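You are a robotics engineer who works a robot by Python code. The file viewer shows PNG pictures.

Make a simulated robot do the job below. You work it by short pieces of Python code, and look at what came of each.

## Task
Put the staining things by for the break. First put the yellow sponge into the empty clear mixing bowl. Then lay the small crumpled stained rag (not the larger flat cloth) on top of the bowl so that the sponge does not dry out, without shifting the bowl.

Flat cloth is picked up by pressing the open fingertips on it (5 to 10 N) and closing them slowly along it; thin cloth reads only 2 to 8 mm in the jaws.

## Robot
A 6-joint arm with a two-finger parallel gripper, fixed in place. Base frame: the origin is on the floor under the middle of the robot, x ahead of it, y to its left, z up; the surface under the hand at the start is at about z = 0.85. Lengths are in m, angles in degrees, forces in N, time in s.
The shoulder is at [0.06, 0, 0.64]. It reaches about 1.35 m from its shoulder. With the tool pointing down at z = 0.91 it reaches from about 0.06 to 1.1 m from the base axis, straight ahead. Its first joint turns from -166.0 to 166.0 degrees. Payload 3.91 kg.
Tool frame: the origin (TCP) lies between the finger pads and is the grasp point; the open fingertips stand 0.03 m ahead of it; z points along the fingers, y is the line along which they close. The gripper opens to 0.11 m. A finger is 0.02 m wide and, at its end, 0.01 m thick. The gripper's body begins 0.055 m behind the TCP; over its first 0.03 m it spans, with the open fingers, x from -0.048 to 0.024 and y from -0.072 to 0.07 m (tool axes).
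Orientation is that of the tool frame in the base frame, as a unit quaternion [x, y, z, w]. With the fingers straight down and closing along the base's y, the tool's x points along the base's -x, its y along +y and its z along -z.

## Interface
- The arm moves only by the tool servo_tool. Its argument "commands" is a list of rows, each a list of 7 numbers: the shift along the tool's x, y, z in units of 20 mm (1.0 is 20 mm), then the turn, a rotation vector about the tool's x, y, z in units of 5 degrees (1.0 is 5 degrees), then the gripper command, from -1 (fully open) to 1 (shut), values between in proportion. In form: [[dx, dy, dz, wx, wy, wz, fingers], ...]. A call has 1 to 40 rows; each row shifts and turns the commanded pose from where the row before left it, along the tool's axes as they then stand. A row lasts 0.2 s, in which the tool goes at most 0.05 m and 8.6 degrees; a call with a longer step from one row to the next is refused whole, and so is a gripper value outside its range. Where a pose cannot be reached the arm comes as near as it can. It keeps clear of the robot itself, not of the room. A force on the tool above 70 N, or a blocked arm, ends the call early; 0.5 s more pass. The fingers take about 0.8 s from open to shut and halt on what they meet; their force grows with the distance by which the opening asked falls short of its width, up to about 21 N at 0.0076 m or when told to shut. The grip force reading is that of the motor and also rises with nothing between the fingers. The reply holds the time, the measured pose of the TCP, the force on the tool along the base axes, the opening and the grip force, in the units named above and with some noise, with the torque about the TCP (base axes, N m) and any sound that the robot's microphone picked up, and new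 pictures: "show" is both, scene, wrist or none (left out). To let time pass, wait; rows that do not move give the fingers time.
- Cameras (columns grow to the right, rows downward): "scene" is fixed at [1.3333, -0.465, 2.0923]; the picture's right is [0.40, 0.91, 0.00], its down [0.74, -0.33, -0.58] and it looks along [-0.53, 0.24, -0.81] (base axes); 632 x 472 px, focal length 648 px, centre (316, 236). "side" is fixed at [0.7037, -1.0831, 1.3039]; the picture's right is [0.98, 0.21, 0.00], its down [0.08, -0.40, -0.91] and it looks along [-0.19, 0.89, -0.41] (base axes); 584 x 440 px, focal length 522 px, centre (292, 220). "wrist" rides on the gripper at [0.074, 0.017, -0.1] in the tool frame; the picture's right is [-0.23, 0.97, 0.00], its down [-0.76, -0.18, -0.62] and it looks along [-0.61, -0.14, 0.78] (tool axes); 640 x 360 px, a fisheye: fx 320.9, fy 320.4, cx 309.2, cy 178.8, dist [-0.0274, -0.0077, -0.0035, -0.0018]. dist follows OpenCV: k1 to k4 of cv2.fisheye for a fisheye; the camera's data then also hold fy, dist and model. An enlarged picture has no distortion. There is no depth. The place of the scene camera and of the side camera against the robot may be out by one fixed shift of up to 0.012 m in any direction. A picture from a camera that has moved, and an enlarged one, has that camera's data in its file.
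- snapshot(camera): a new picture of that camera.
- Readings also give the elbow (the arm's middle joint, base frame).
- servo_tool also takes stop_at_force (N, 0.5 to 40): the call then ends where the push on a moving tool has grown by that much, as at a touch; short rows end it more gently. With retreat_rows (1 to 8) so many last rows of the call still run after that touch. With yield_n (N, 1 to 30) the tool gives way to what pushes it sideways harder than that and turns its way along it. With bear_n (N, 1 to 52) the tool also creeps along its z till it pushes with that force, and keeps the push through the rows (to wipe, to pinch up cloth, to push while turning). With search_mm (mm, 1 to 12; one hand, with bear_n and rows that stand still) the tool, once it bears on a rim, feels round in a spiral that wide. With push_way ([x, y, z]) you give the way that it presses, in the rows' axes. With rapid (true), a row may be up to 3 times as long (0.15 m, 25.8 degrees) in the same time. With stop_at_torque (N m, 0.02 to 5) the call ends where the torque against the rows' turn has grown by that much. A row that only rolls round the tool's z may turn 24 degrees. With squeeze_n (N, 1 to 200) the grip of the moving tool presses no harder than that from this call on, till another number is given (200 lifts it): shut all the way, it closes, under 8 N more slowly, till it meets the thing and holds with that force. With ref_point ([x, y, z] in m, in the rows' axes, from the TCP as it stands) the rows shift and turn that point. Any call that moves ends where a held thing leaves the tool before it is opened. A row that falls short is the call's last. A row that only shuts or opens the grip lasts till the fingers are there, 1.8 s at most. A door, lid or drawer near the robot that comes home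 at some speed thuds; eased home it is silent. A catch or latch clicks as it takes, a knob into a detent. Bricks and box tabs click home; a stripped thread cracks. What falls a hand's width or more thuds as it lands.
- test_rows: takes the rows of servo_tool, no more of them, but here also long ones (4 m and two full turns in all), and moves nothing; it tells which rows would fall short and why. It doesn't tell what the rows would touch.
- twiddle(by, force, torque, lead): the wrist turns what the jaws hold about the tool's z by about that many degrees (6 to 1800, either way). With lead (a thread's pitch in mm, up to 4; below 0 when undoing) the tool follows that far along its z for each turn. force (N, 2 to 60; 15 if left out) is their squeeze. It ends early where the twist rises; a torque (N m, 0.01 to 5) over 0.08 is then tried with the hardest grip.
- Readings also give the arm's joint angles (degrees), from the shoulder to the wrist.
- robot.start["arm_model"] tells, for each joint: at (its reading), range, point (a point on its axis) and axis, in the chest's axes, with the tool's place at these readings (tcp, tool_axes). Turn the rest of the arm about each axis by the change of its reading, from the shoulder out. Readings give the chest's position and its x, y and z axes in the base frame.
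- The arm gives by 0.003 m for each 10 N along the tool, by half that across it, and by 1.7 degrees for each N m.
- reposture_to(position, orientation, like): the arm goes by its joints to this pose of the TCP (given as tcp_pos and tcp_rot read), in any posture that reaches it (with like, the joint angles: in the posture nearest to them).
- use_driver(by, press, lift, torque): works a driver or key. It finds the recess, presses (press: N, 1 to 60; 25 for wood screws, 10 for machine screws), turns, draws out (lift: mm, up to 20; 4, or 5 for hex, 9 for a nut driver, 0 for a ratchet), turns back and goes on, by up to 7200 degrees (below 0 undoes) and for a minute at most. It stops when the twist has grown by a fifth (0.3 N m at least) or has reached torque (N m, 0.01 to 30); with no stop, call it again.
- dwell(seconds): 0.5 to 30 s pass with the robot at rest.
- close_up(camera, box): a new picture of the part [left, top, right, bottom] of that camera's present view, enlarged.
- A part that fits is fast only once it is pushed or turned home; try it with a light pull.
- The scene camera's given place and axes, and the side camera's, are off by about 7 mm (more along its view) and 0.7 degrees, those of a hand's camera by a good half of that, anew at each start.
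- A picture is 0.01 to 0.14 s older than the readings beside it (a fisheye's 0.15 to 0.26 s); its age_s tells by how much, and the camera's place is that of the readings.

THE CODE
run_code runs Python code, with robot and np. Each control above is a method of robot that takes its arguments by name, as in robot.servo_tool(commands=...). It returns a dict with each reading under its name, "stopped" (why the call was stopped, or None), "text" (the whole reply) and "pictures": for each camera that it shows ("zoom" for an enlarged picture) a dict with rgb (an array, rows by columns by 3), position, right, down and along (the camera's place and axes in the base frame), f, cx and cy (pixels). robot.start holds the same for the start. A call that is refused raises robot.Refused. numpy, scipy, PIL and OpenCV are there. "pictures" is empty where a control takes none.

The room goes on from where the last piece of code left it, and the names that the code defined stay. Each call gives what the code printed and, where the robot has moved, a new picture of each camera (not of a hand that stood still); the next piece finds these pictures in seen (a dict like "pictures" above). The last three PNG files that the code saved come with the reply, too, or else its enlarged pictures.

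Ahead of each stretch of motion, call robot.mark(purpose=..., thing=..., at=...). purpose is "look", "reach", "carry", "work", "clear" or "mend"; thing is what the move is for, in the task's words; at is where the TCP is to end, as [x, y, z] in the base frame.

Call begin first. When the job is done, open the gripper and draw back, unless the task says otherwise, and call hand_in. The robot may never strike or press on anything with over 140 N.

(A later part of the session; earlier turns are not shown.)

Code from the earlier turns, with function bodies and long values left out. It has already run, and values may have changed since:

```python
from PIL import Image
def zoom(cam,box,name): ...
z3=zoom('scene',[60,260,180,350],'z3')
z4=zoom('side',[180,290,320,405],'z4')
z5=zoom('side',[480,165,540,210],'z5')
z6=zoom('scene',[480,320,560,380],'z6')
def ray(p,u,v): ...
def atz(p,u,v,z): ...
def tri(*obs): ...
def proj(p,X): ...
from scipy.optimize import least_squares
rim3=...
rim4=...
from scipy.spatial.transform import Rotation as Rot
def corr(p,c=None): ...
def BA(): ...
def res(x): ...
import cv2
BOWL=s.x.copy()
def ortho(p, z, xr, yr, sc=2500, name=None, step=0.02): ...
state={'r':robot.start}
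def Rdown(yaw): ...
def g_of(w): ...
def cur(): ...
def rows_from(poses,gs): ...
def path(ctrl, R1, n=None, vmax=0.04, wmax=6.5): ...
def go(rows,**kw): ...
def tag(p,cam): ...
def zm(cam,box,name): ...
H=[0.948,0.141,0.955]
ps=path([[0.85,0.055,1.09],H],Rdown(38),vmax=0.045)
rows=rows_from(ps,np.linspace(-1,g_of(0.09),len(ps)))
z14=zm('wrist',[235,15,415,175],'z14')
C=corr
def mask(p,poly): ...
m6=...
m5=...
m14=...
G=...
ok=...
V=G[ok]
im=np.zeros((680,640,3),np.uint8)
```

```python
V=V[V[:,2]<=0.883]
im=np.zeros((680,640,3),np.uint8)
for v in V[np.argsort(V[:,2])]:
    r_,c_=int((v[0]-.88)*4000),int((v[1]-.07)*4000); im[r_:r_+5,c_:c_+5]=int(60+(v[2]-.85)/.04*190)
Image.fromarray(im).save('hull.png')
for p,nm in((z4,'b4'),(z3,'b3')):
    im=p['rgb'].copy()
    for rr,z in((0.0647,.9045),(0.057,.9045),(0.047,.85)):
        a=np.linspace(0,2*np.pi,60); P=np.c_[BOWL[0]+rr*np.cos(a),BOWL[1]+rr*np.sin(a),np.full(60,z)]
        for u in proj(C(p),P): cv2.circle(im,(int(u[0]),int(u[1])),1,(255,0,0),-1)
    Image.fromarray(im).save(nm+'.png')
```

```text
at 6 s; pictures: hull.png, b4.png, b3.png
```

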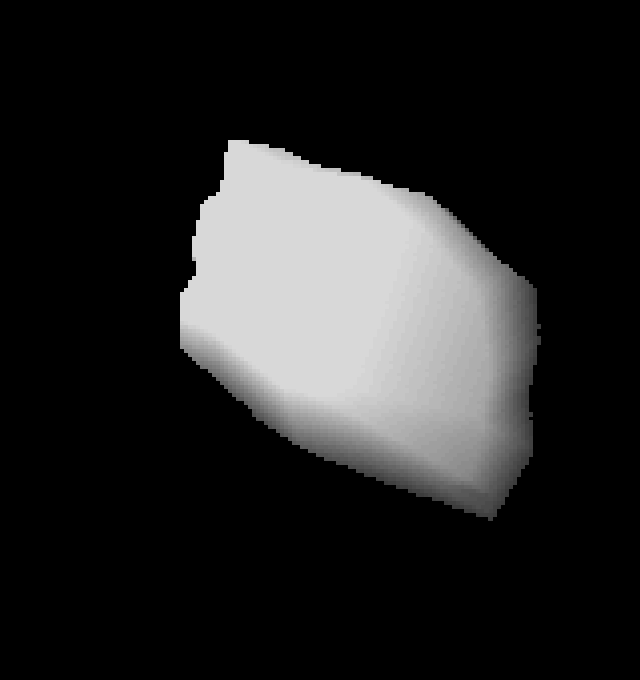

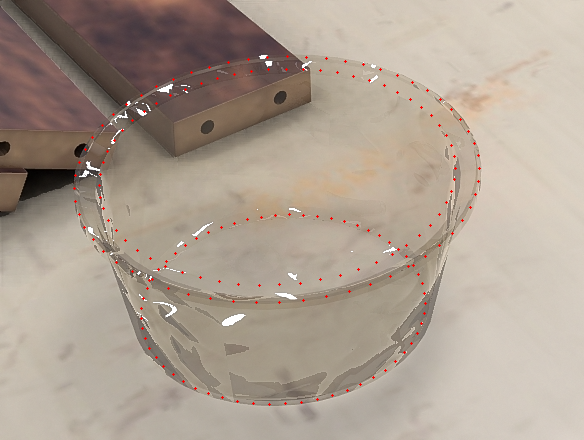

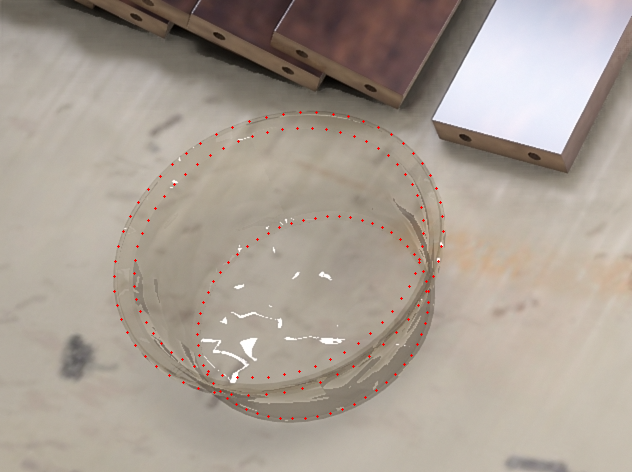

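```python
from scipy.spatial import ConvexHull
from scipy.optimize import minimize
Gp=np.array([0.958,0.159,0.887]); yaw=58
u=np.array([np.cos(np.radians(yaw)),np.sin(np.radians(yaw)),0]); n=np.array([-u[1],u[0],0])
D=V-Gp
for z in np.arange(.85,.884,.004):
    m=(np.abs(D@u)<0.01)&(np.abs(V[:,2]-z)<.002); print(round(z,3),(D[m]@n).min().round(4),(D[m]@n).max().round(4))
HV=V[ConvexHull(V).vertices]
def rin(z): return np.interp(z-0.85,[0.003,0.012,0.03,0.048,0.055,0.06],[0.044,0.049,0.053,0.056,0.062,0.12])
def fing(w):
    return np.array([Gp+sx*.01*u+sy*(w/2+t)*n+[0,0,h-0.03] for sx in(-1,1) for sy in(-1,1) for t,h in((.01,0),(.011,.028),(.016,.033))])
def fit(P,maxtilt):
    def tf(x): return Rot.from_rotvec([x[3],x[4],0]).apply(P-Gp)+[x[0],x[1],x[2]]
    def con(x):
        Q=tf(x); return np.r_[rin(Q[:,2])-np.hypot(Q[:,0],Q[:,1]),Q[:,2]-.853,(np.radians(maxtilt)**2-x[3]**2-x[4]**2)*.1]*100
    best=None
    for a in range(0,360,45):
        x0=[0,0,.95,np.radians(maxtilt)*.7*np.cos(np.radians(a)),np.radians(maxtilt)*.7*np.sin(np.radians(a))]
        s=minimize(lambda x:100*(x[2]+Rot.from_rotvec([x[3],x[4],0]).apply(V.mean(0)-Gp)[2]),x0,constraints={'type':'ineq','fun':con},method='SLSQP')
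        if con(s.x).min()>-.02 and(best is None or s.fun<best.fun): best=s
    return best.x[:3],np.degrees(best.x[3:]),round(best.fun/100,4),tf(best.x)[:len(HV),2].max().round(4),tf(best.x)[:len(HV),2].min().round(4)
for mt in(1,8,15,25,40):
    print(mt,fit(HV,mt)); print('  with fingers',fit(np.r_[HV,fing(0.074)],mt))
```

```text
0.85 -0.034 0.0331
0.854 -0.0356 0.0334
0.858 -0.0354 0.0337
0.862 -0.0339 0.0335
0.866 -0.0322 0.0338
0.87 -0.0305 0.0341
0.874 -0.029 0.0331
0.878 -0.0273 0.0316
0.882 -0.0259 0.0292
1 (array([-0.0081, -0.0038,  0.91  ]), array([-0.5644,  0.8255]), np.float64(0.888), np.float64(0.9069), np.float64(0.872))
  with fingers (array([-0.0067, -0.0062,  0.9109]), array([0.6605, 0.7508]), np.float64(0.8889), np.float64(0.9074), np.float64(0.8734))
8 (array([-0.0083,  0.0004,  0.906 ]), array([-6.4857,  4.0865]), np.float64(0.8843), np.float64(0.9087), np.float64(0.8619))
  with fingers (array([-0.004 , -0.0045,  0.9083]), array([-3.662 ,  7.1126]), np.float64(0.8865), np.float64(0.9117), np.float64(0.8632))
15 (array([-0.0128,  0.0065,  0.9047]), array([-14.8984,  -1.7428]), np.float64(0.8838), np.float64(0.9122), np.float64(0.8575))
  with fingers (array([-0.0026, -0.0063,  0.9072]), array([ 4.563 , 13.5018]), np.float64(0.8856), np.float64(0.9112), np.float64(0.862))
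25 (array([-0.0138,  0.0079,  0.9033]), array([-20.1689,  -4.9297]), np.float64(0.8832), np.float64(0.9147), np.float64(0.853))
  with fingers (array([-0.0011, -0.0041,  0.9059]), array([-1.6189, 19.6914]), np.float64(0.8851), np.float64(0.9175), np.float64(0.853))
40 (array([-0.0138,  0.0079,  0.9032]), array([-20.1571,  -4.9299]), np.float64(0.8832), np.float64(0.9147), np.float64(0.853))
  with fingers (array([-0.0011, -0.0041,  0.9059]), array([-1.6192, 19.6913]), np.float64(0.8851), np.float64(0.9175), np.float64(0.853))
at 6 s; pictures: none, as the robot has not moved
```

```python
Gp=np.array([0.9585,0.1585,0.887])
robot.mark(purpose='reach',thing='yellow sponge',at=Gp.tolist())
ps=path([[0.9585,0.1585,0.945],[0.9585,0.1585,0.93],Gp],Rdown(58),n=8)
# finish the turn early, before the tips are beside the sponge
yw=[41,47,53,57,58,58,58,58]
ps=[(p,Rdown(y)) for (p,_),y in zip(ps,yw)]
print([p.round(3) for p,_ in ps])
r=go(rows_from(ps,[g_of(0.09)]*len(ps)))
z16=zm('wrist',[180,40,460,270],'z16')
z17=zm('side',[470,145,570,220],'z17')
```

```text
[array([0.949, 0.144, 0.955]), array([0.953, 0.149, 0.95 ]), array([0.956, 0.155, 0.94 ]), array([0.958, 0.158, 0.925]), array([0.958, 0.158, 0.91 ]), array([0.958, 0.158, 0.897]), array([0.958, 0.158, 0.89 ]), array([0.958, 0.158, 0.887])]
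{'stopped': None, 'clock': 7.7, 'tcp_pos': [0.9558, 0.1577, 0.885], 'tcp_rot': [-0.485, 0.875, 0.0, 0.0], 'ft_force': [-0.2, -0.2, 0.2], 'ft_torque': [0.0, 0.02, -0.02], 'gripper_width': 0.0892, 'grip_force': 0.1, 'joint angles': [-10.0, 32.2, 0.0, 64.6, -0.1, 82.9, -48.0]}
at 8 s; pictures: scene, wrist, side, z16.png, z17.png
```

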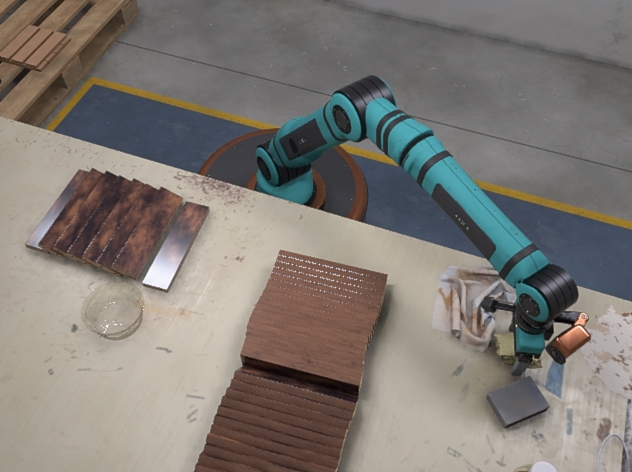

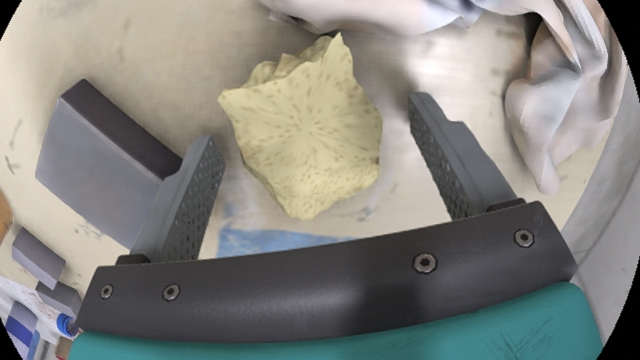

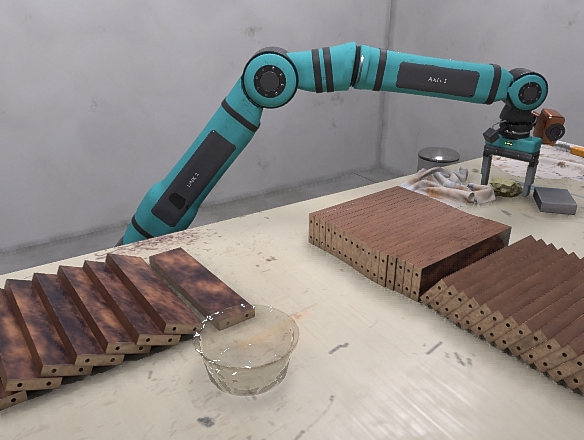

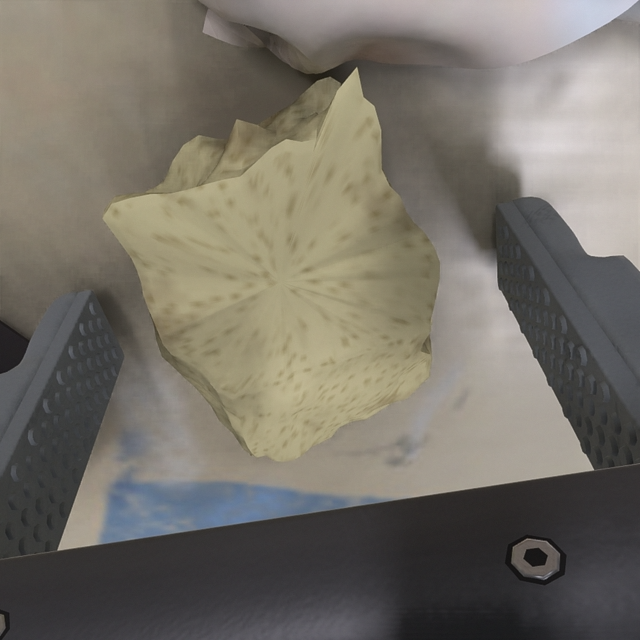

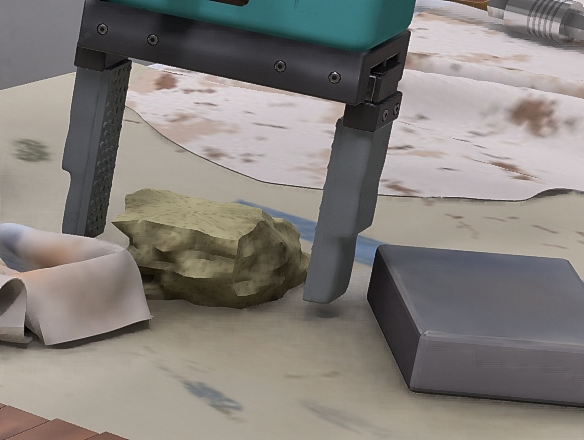

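```python
r=go([[0,0,0,0,0,0,1.0]],squeeze_n=8)
print(r['text'])
z18=zm('wrist',[180,20,460,270],'z18')
z19=zm('side',[470,145,570,220],'z19')
```

```text
{'stopped': None, 'clock': 10.9, 'tcp_pos': [0.9559, 0.158, 0.8854], 'tcp_rot': [-0.485, 0.875, 0.0, -0.001], 'ft_force': [0.9, -0.7, 0.3], 'ft_torque': [0.02, 0.01, 0.0], 'gripper_width': 0.0412, 'grip_force': 5.1, 'joint angles': [-10.0, 32.3, 0.0, 64.5, -0.1, 83.1, -47.9]}
clock: 10.9
tcp_pos: [0.9559, 0.158, 0.8854]
tcp_rot: [-0.485, 0.875, 0.0, -0.001]
ft_force: [0.9, -0.7, 0.3]
mean force: [-0.01, 0.03, 0.06]
ft_torque: [0.02, 0.01, 0.0]
gripper_width: 0.0412
grip_force: 5.1
joint angles: [-10.0, 32.3, 0.0, 64.5, -0.1, 83.1, -47.9]
elbow: [0.4137, 0.0593, 1.1158]
joints allow a turn about the tool's z of: [220.0, -120.0]
chest position: [0.0637, -0.0001, 0.639]
chest axes: [[1.0, 0.0, -0.0056], [0.0, 1.0, -0.0008], [0.0056, 0.0008, 1.0]]
at 11 s; pictures: scene, wrist, side, z18.png, z19.png
```

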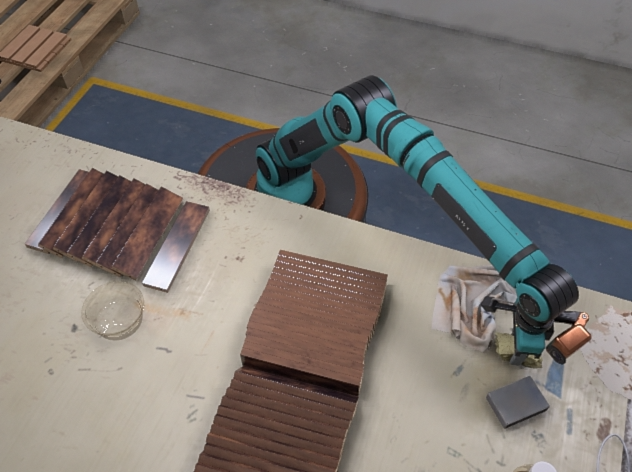

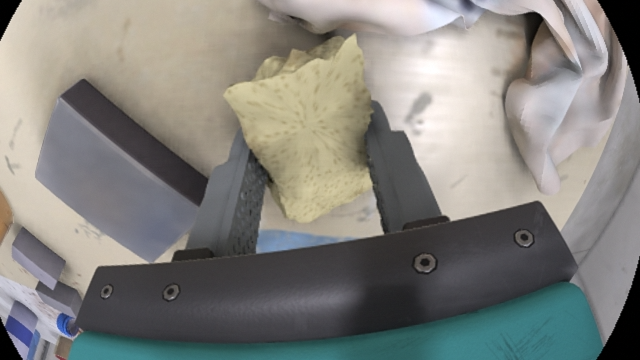

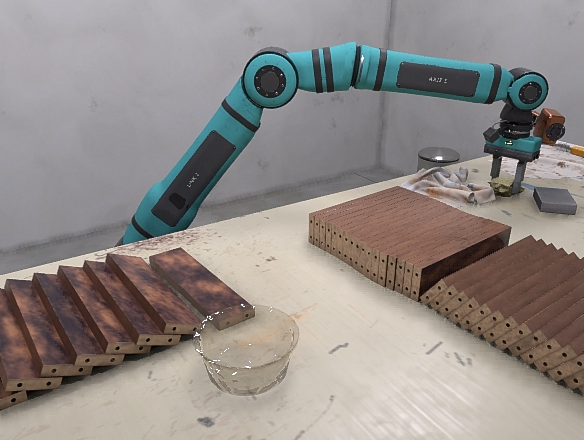

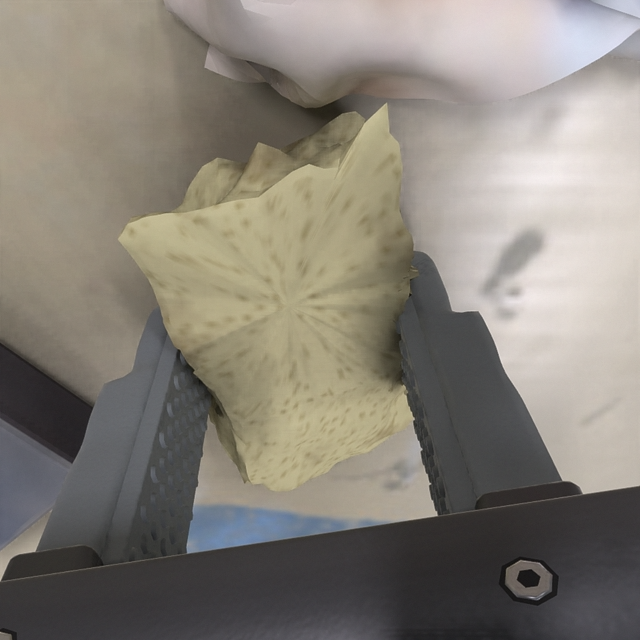

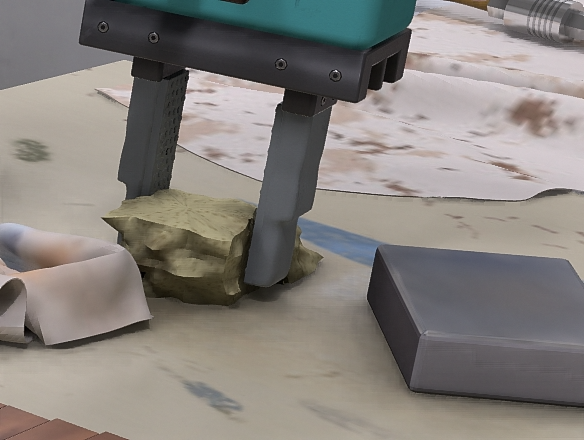

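```python
print(atz(C(z18),386,102,0.879),tri((C(z18),386,102),(C(z19),102,219)),tri((C(z18),118,238),(C(z19),234,238)))
H=[0.533,-0.572,0.965]
p0=cur()[0]
ps=path([p0+[0,0,0.16],p0+[-0.03,-0.05,0.2],[0.58,-0.50,1.06],[0.533,-0.572,1.06],H],Rdown(10),vmax=0.045)
print(len(ps),[p.round(3).tolist() for p,_ in ps])
rows=rows_from(ps,[1]*len(ps))
print(robot.test_rows(commands=rows)['text'])
robot.mark(purpose='carry',thing='yellow sponge',at=[0.533,-0.572,0.90])
r=go(rows)
z20=zm('wrist',[150,0,480,270],'z20')
z21=zm('side',[165,240,335,405],'z21')
z22=zm('scene',[40,220,190,350],'z22')
```

```text
[0.9106 0.1325 0.879 ] (array([0.9113, 0.1316, 0.882 ]), [0.0009, 0.0009]) (array([0.9579, 0.1156, 0.8828]), [0.0014, 0.0014])
25 [[0.956, 0.158, 0.893], [0.955, 0.157, 0.915], [0.951, 0.15, 0.95], [0.939, 0.128, 0.986], [0.92, 0.096, 1.01], [0.9, 0.06, 1.025], [0.878, 0.023, 1.035], [0.857, -0.015, 1.043], [0.835, -0.052, 1.048], [0.813, -0.091, 1.052], [0.791, -0.129, 1.055], [0.769, -0.167, 1.056], [0.747, -0.205, 1.057], [0.725, -0.243, 1.058], [0.703, -0.281, 1.057], [0.681, -0.32, 1.056], [0.659, -0.358, 1.054], [0.637, -0.396, 1.051], [0.615, -0.434, 1.047], [0.593, -0.471, 1.041], [0.571, -0.509, 1.033], [0.55, -0.544, 1.018], [0.536, -0.567, 0.994], [0.533, -0.572, 0.972], [0.533, -0.572, 0.965]]
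every row is in reach
{'stopped': None, 'clock': 17.1, 'tcp_pos': [0.5389, -0.5711, 0.962], 'tcp_rot': [-0.091, 0.996, 0.003, 0.001], 'ft_force': [0.2, -0.1, 0.7], 'ft_torque': [0.03, -0.01, -0.01], 'gripper_width': 0.0346, 'grip_force': 6.3, 'joint angles': [50.1, 14.5, 0.0, 83.6, 0.3, 81.9, -60.6]}
at 17 s; pictures: scene, wrist, side, z20.png, z21.png, z22.png
```

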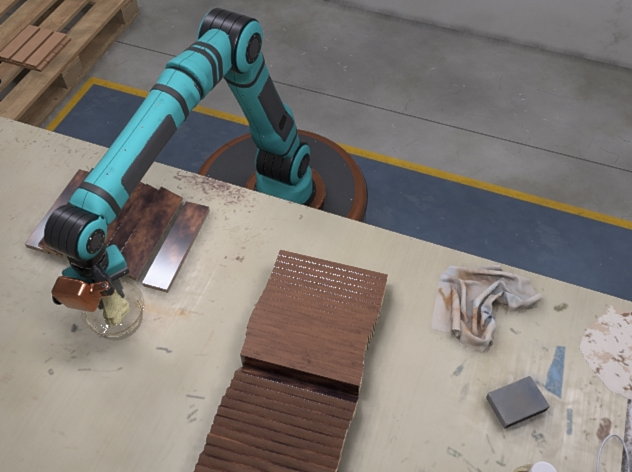

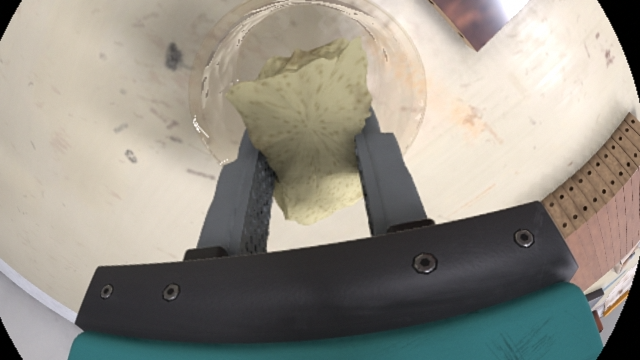

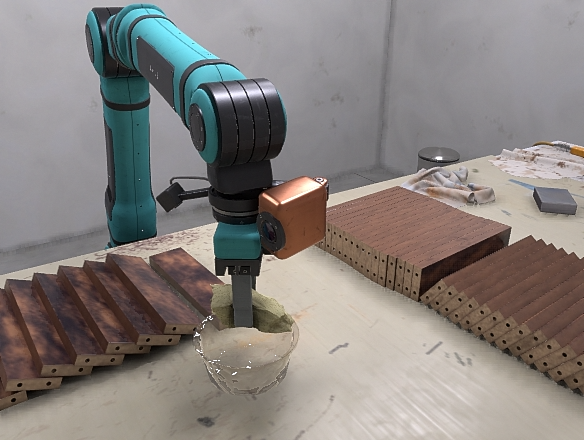

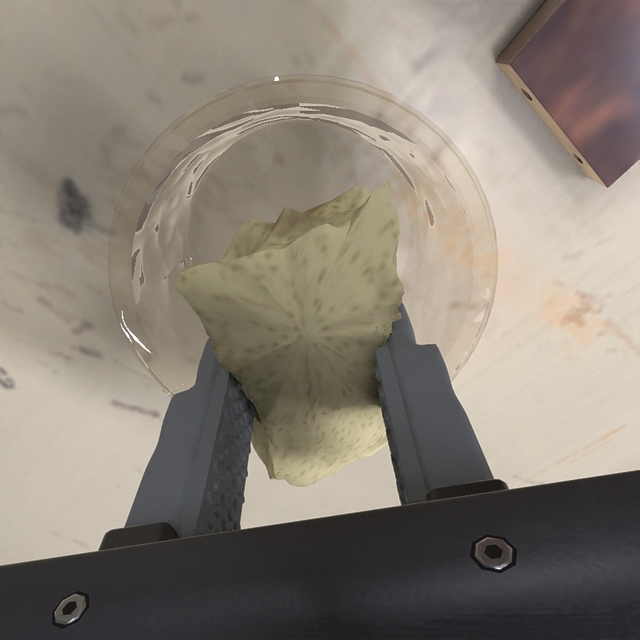

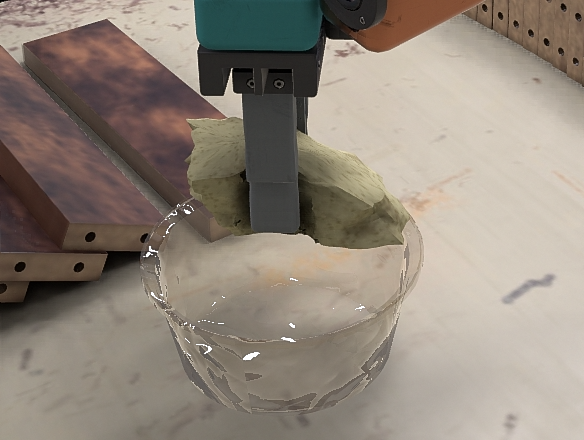

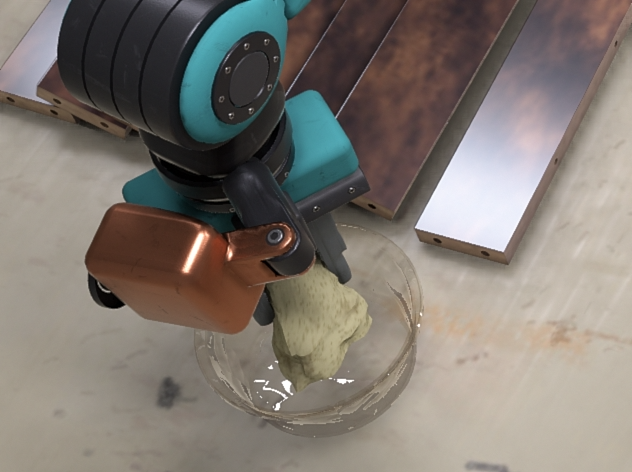

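```python
rim20=[(170,396),(128,340),(108,260),(125,180),(170,120),(230,84),(300,73),(380,88),(440,130),(485,195),(497,265),(483,330),(455,377)]
for z in(.9,.9045,.909):
    P=np.array([atz(C(z20),*a,z) for a in rim20])
    s2=least_squares(lambda x:np.hypot(*(P[:,:2]-x[:2]).T)-x[2],[0.6,-0.5,0.07]);print(z,s2.x,np.abs(s2.fun).max())
print('top tip',tri((C(z20),389,182),(C(z21),186,119)))
print('front',tri((C(z20),175,277),(C(z21),197,166)))
print('far tip',tri((C(z22),297,392),(C(z21),404,245)),tri((C(z22),297,392),(C(z20),272,480)))
print('right',tri((C(z22),371,322),(C(z21),383,178)))
print('plank',tri((C(z20),607,187),(C(z22),511,249)),tri((C(z20),510,65),(C(z22),415,226)))
```

```text
0.9 [ 0.5418 -0.5739  0.0666] 0.0005124437262985504
0.9045 [ 0.5396 -0.5738  0.0647] 0.0004977646601648511
0.909 [ 0.5375 -0.5737  0.0628] 0.00048308592684819657
top tip (array([ 0.4892, -0.5554,  0.9577]), [0.0006, 0.0006])
front (array([ 0.5073, -0.598 ,  0.9604]), [0.002, 0.002])
far tip (array([ 0.5991, -0.5898,  0.9283]), [0.0006, 0.0006]) (array([ 0.599 , -0.589 ,  0.9293]), [0.0006, 0.0006])
right (array([ 0.5769, -0.5411,  0.9302]), [0.0031, 0.0031])
plank (array([ 0.5165, -0.4562,  0.8629]), [0.0023, 0.0023]) (array([ 0.4778, -0.5037,  0.8669]), [0.0008, 0.0008])
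at 17 s; pictures: none, as the robot has not moved
```

```python
BC=np.array([0.5394,-0.574])
e=np.array([0.294,0.956,0])
Rt=Rot.from_rotvec(np.radians(8)*e)*Rdown(10)
P1=np.array([0.5311,-0.5756,0.895])
robot.mark(purpose='carry',thing='yellow sponge',at=P1.tolist())
ps=path([[0.533,-0.5756,0.945],P1],Rt,n=9)
r=go(rows_from(ps,[1]*len(ps)),stop_at_force=4)
z23=zm('wrist',[100,0,520,300],'z23')
z24=zm('side',[180,290,320,405],'z24')
z25=zm('scene',[60,260,180,350],'z25')
```

```text
{'stopped': None, 'clock': 20.5, 'tcp_pos': [0.5282, -0.5789, 0.8961], 'tcp_rot': [-0.083, 0.994, 0.026, -0.064], 'ft_force': [0.2, 0.0, 0.7], 'ft_torque': [0.0, -0.02, 0.0], 'gripper_width': 0.0346, 'grip_force': 6.0, 'joint angles': [49.9, 17.4, 0.0, 86.9, -4.2, 82.2, -58.6]}
at 20 s; pictures: scene, wrist, side, z23.png, z24.png, z25.png
```

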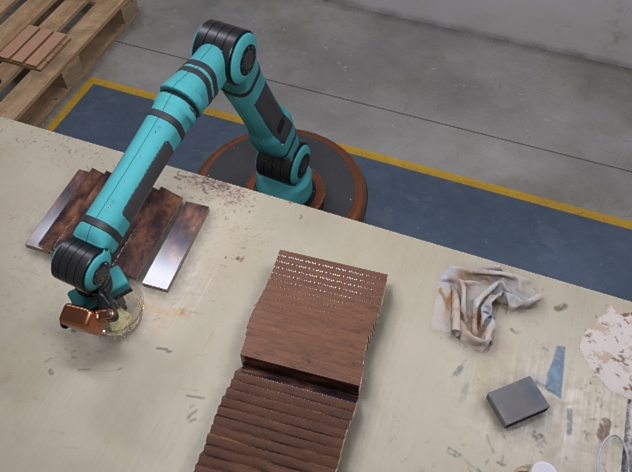

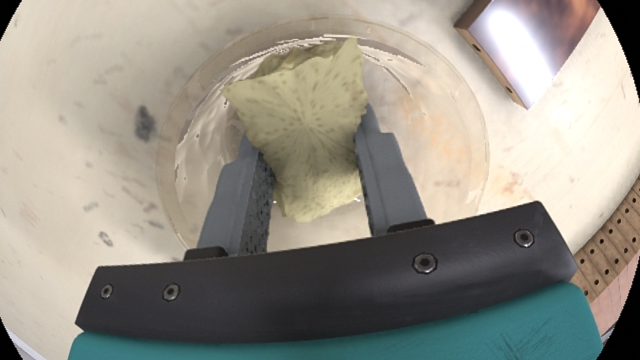

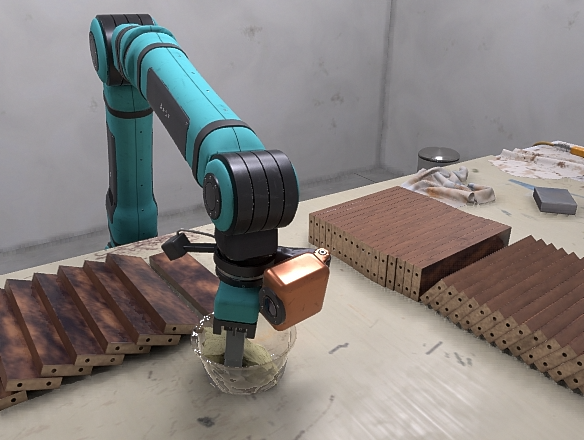

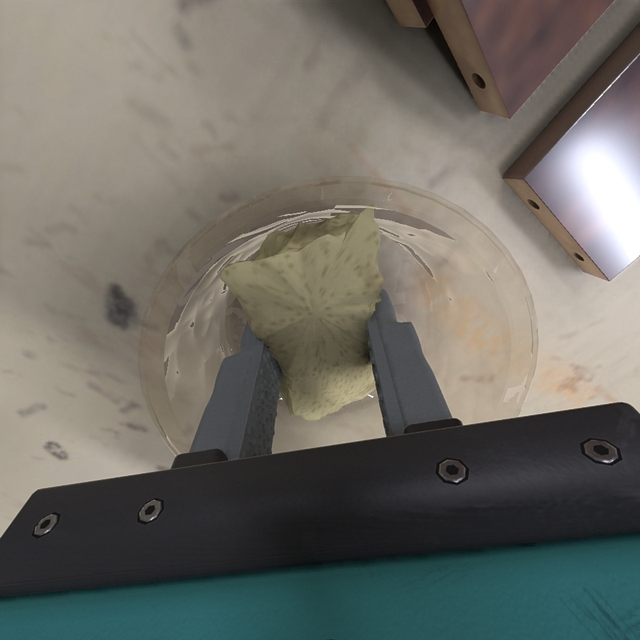

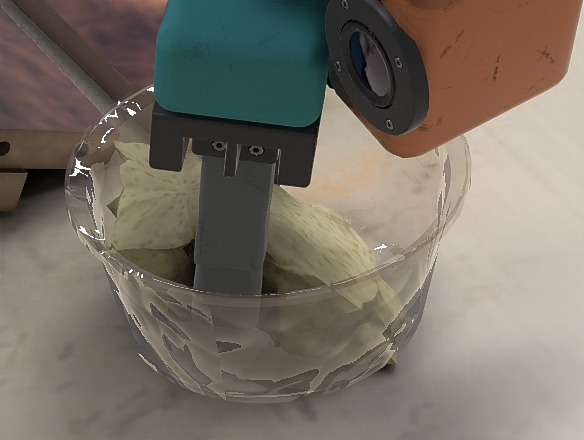

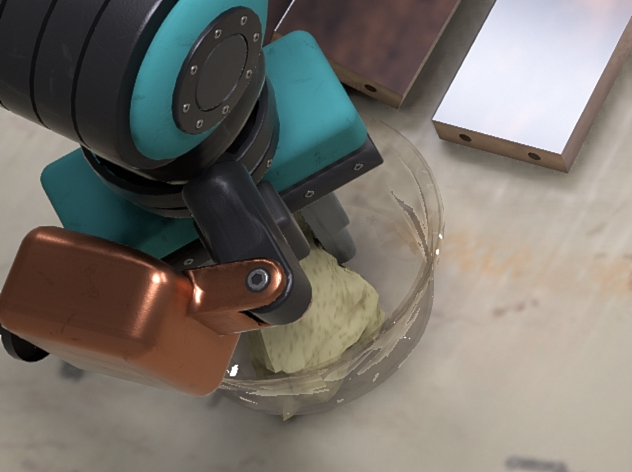

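```python
p0,Ra=cur()
P2=p0+[0.003,0.0025,0.0]
robot.mark(purpose='clear',thing='yellow sponge',at=P2.tolist())
ps=[(p0+(P2-p0)*s,Ra) for s in(.4,.8,1,1)]
r=go(rows_from(ps,[g_of(w) for w in(.045,.056,.067,.067)]))
z23=zm('wrist',[130,0,500,270],'z23')
z24=zm('side',[180,290,320,405],'z24')
z25=zm('scene',[60,260,180,350],'z25')
```

```text
{'stopped': None, 'clock': 21.5, 'tcp_pos': [0.5317, -0.5754, 0.8951], 'tcp_rot': [-0.083, 0.994, 0.027, -0.065], 'ft_force': [-0.1, 0.5, -0.9], 'ft_torque': [0.03, 0.01, 0.0], 'gripper_width': 0.0664, 'grip_force': 0.1, 'joint angles': [49.6, 17.4, 0.0, 86.9, -4.2, 82.3, -58.3]}
at 22 s; pictures: scene, wrist, side, z23.png, z24.png, z25.png
```

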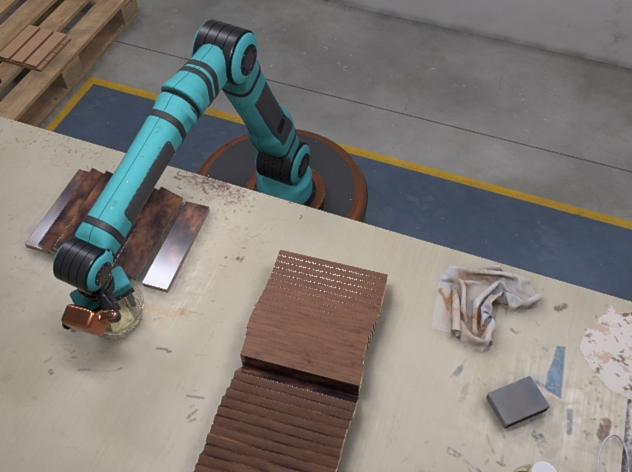

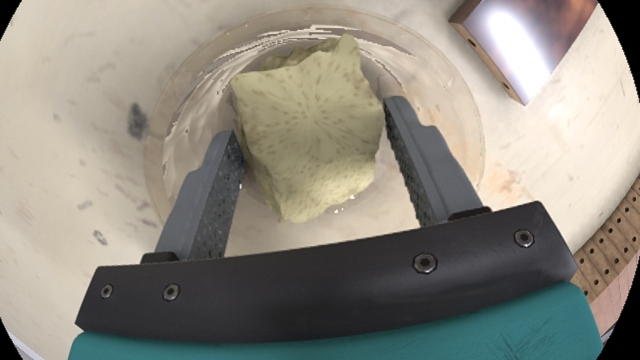

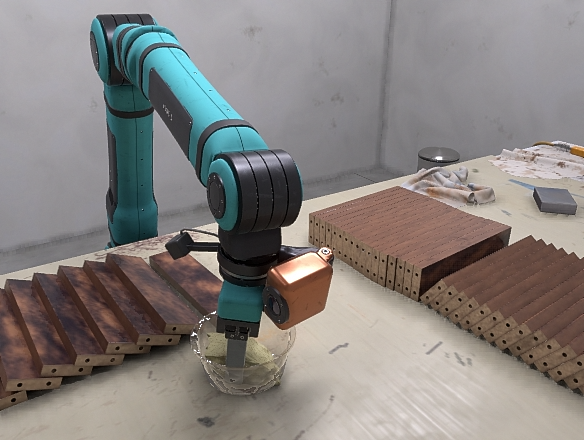

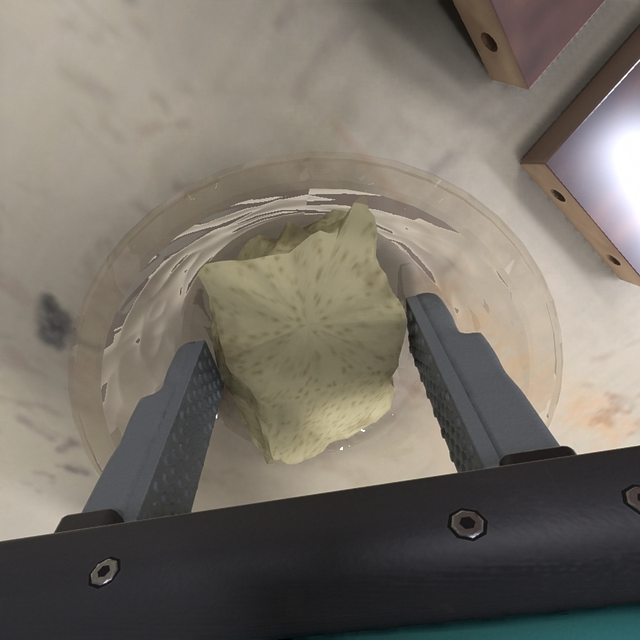

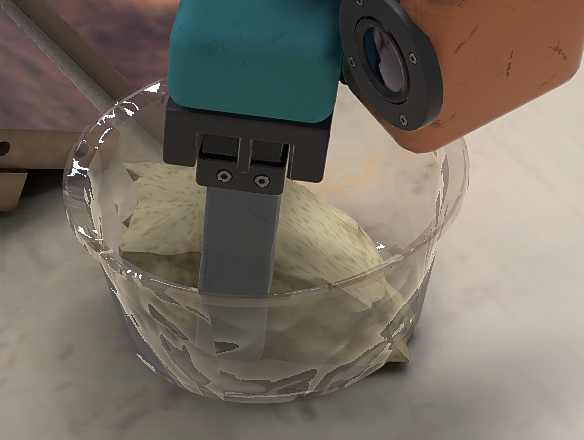

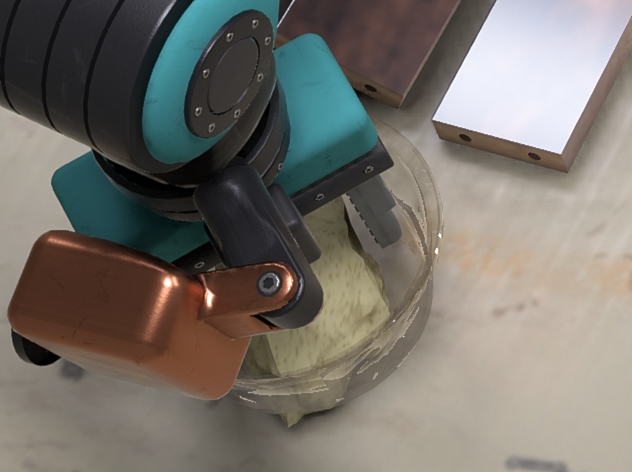

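```python
z26=zm('scene',[425,257,550,357],'z26')
z27=zm('side',[395,150,505,225],'z27')
ortho(z26,0.862,(0.70,0.96),(0.0,0.31),3000,'o1');
```

```text
at 22 s; pictures: z26.png, z27.png, o1.png
```

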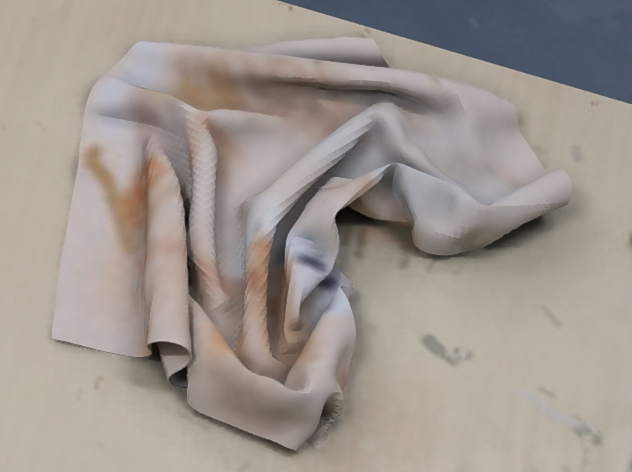

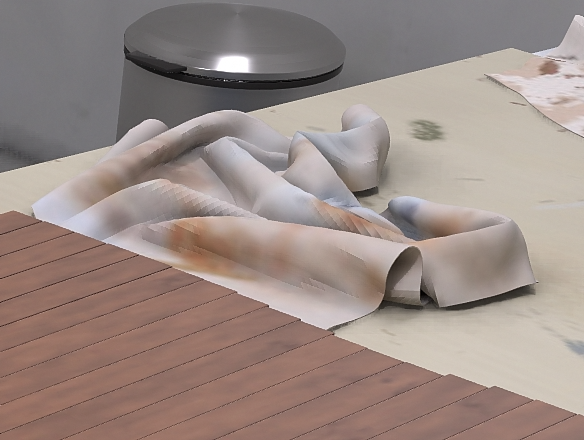

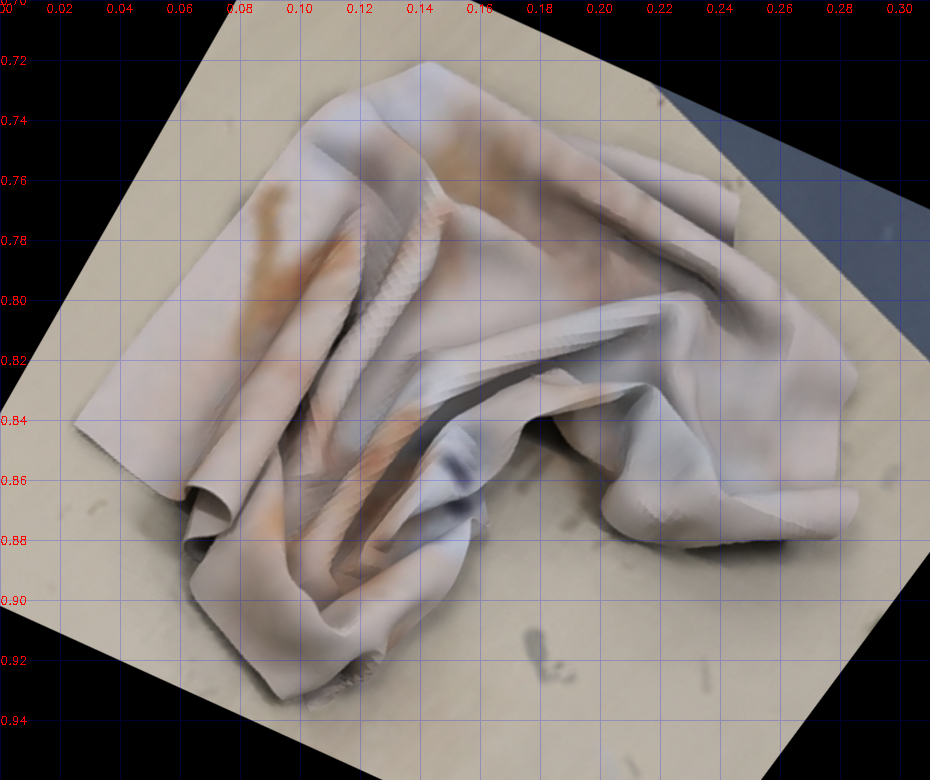

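```python
p0,Ra=cur()
P3=np.array([0.538,-0.575,0.975])
robot.mark(purpose='clear',thing='yellow sponge',at=P3.tolist())
ss=[.05,.15,.32,.55,.8,1]
rv=(Rdown(12)*Ra.inv()).as_rotvec()
ps=[(p0+(P3-p0)*s,Rot.from_rotvec(rv*s)*Ra) for s in ss]
r=go(rows_from(ps,[g_of(w) for w in(.067,.071,.071,.071,.071,.071)]))
z24=zm('side',[180,290,320,405],'z24')
z25=zm('scene',[60,260,180,350],'z25')
z28=zm('wrist',[150,0,480,270],'z28')
for n,a,b in [('ridge peak',(380,106),(205,148)),('2nd peak',(390,165),(298,133)),('ridge3',(195,110),(160,180)),('loop',(168,343),(412,246)),('orange',(258,245),(320,203)),('blue',(343,290),(402,199))]:
    print(n,tri((C(z26),*a),(C(z27),*b)))
```

```text
{'stopped': None, 'clock': 23.2, 'tcp_pos': [0.5378, -0.5742, 0.9743], 'tcp_rot': [-0.106, 0.994, -0.001, 0.002], 'ft_force': [0.4, 0.2, 0.6], 'ft_torque': [-0.02, 0.0, 0.01], 'gripper_width': 0.0706, 'grip_force': 0.0, 'joint angles': [50.4, 14.4, 0.0, 82.4, 0.1, 82.8, -62.6]}
ridge peak (array([0.7974, 0.2294, 0.8605]), [0.0011, 0.0011])
2nd peak (array([0.8356, 0.2042, 0.8798]), [0.0, 0.0])
ridge3 (array([0.7714, 0.1409, 0.8743]), [0.0009, 0.0009])
loop (array([0.8723, 0.0629, 0.8797]), [0.0004, 0.0004])
orange (array([0.842 , 0.1307, 0.8714]), [0.0008, 0.0008])
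blue (array([0.8782, 0.1534, 0.869 ]), [0.0007, 0.0007])
at 23 s; pictures: scene, wrist, side, z24.png, z25.png, z28.png
```

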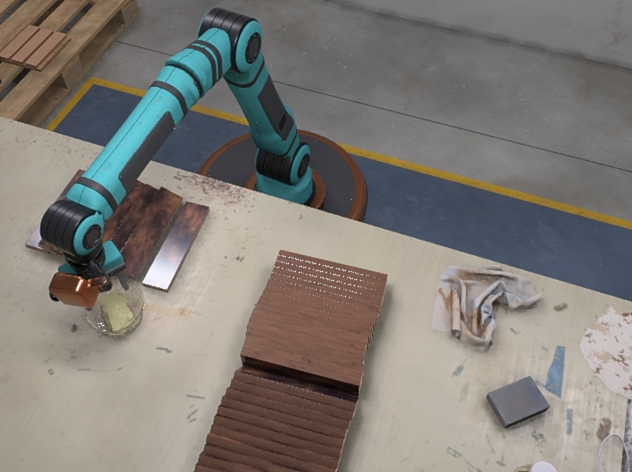

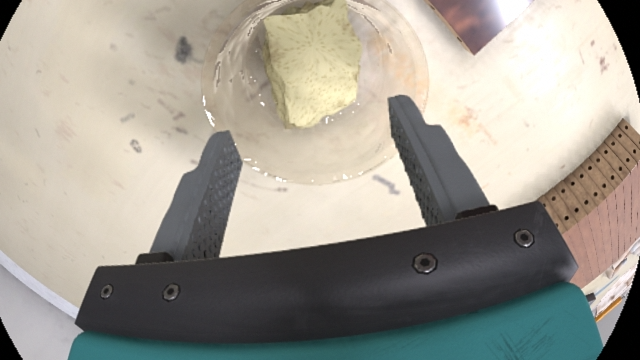

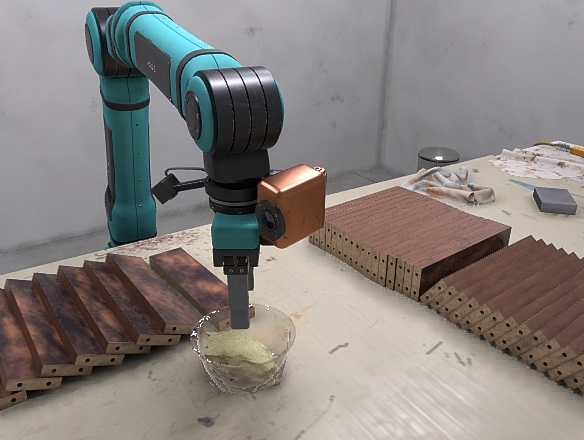

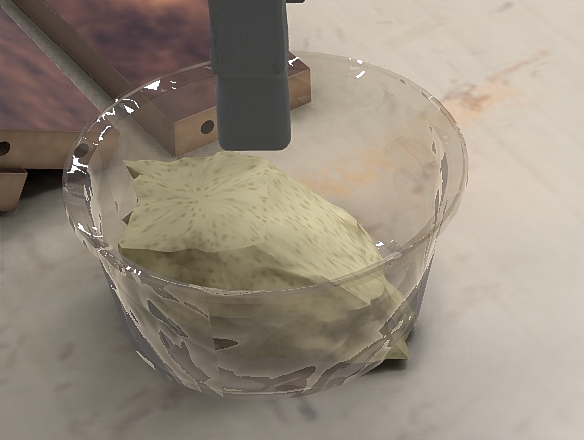

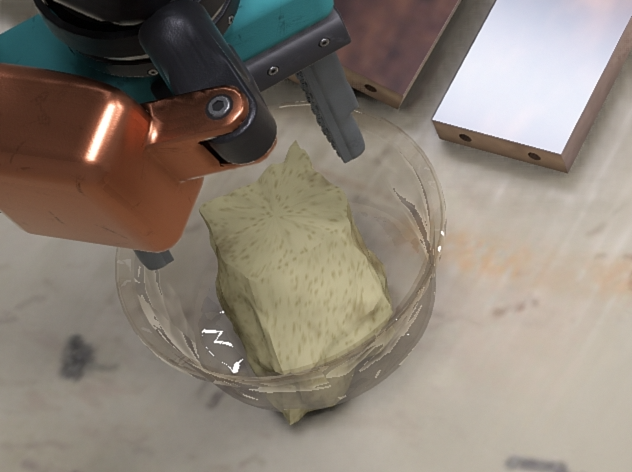

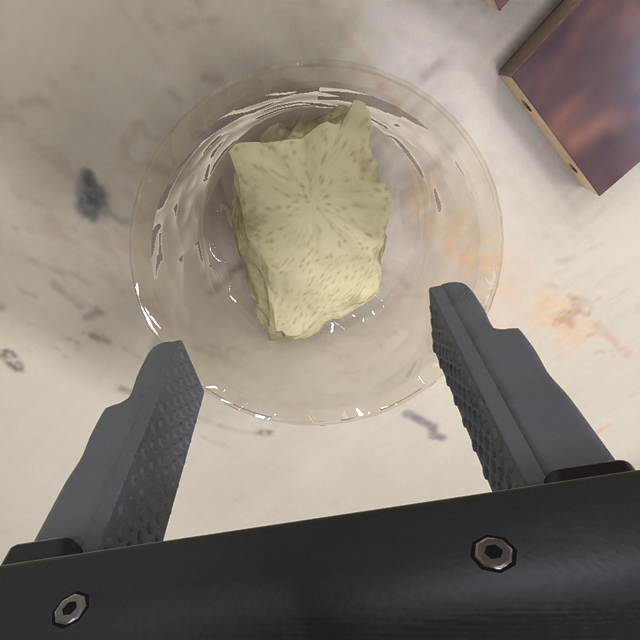

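```python
z29=zm('side',[235,350,305,402],'z29')
z30=zm('scene',[90,310,140,348],'z30')
def rimfit(obs):
    def res(x):
        r=[]; nn=np.array([x[3],x[4],1.]); nn/=np.linalg.norm(nn)
        for p,pts in obs:
            for a in pts:
                o,d=ray(C(p),*a); X=o+d*((x[:3]-o)@nn)/(d@nn); r.append(np.linalg.norm(X-x[:3])-0.0647)
        return r
    s=least_squares(res,[0.54,-0.57,0.9,0,0]);print(s.x[:3],np.degrees(s.x[3:]),np.abs(s.fun).max())
rimfit([(z3,rim3),(z4,rim4),(z20,rim20)])
rim28=[(130,240),(145,165),(190,105),(255,68),(320,59),(400,78),(460,125),(495,190),(503,245),(495,300),(400,402),(320,425),(250,415),(150,325)]
rim25=[(115,270),(125,320),(160,358),(215,384),(260,388),(330,371),(390,332),(435,272),(447,220),(432,170),(400,133),(310,105)]
rim24=[(63,190),(80,140),(120,100),(190,67),(300,52),(380,68),(440,102),(469,165),(450,215),(400,257),(330,287),(260,297),(180,289),(110,259),(75,225)]
rimfit([(z25,rim25),(z24,rim24),(z28,rim28)])
print('sponge top',tri((C(z25),275,212),(C(z28),310,200),(C(z24),197,200)),tri((C(z25),296,140),(C(z28),363,101),(C(z24),122,160)))
print('tip',tri((C(z25),292,424),(C(z24),408,359)))
```

```text
[ 0.5393 -0.5743  0.9045] [-1.0003 -0.6931] 0.001795702226771681
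[ 0.5355 -0.5725  0.9045] [-0.4352 -0.1999] 0.001847195134981286
sponge top (array([ 0.5107, -0.5736,  0.8878]), [0.0008, 0.0006, 0.0007]) (array([ 0.4802, -0.5573,  0.8877]), [0.0007, 0.0021, 0.0018])
tip (array([ 0.5861, -0.5945,  0.8526]), [0.0003, 0.0003])
at 23 s; pictures: z29.png, z30.png
```

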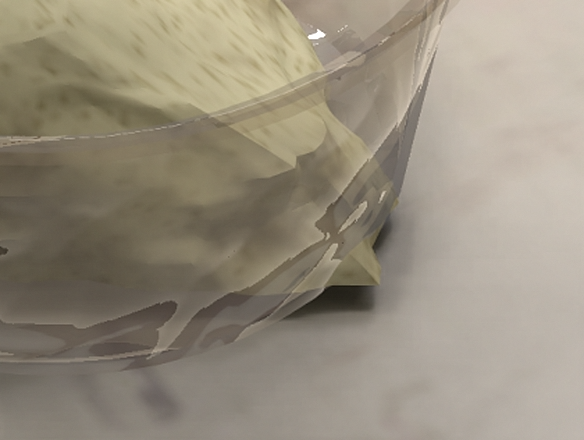

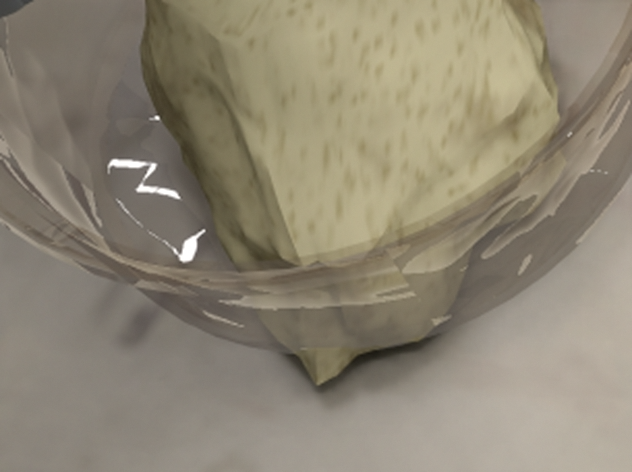

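```python
BC=np.array([0.5355,-0.5725])
H=[0.827,0.148,0.96]
p0=cur()[0]
ps=path([p0+[0.01,0.03,0.08],[0.80,0.07,1.07],H],Rdown(115),vmax=0.045,wmax=6.5)
rows=rows_from(ps,np.linspace(g_of(.07),g_of(.05),len(ps)))
print(len(rows),robot.test_rows(commands=rows)['text'])
robot.mark(purpose='reach',thing='small crumpled stained rag',at=H)
r=go(rows)
w2=tag(robot.snapshot(camera='wrist')['pictures']['wrist'],'wrist')
z31=zm('wrist',[150,0,480,270],'z31')
ortho(w2,0.865,(0.70,0.96),(0.0,0.31),3000,'o2');
```

```text
21 every row is in reach
{'stopped': None, 'clock': 28.9, 'tcp_pos': [0.8261, 0.1494, 0.9594], 'tcp_rot': [0.842, -0.539, 0.001, -0.001], 'ft_force': [-0.1, -0.2, -0.8], 'ft_torque': [0.01, 0.01, 0.0], 'gripper_width': 0.0498, 'grip_force': 0.1, 'joint angles': [-11.0, 17.9, 0.0, 79.2, 0.0, 82.6, -103.9]}
at 29 s; pictures: scene, wrist, side, z31.png, o2.png
```

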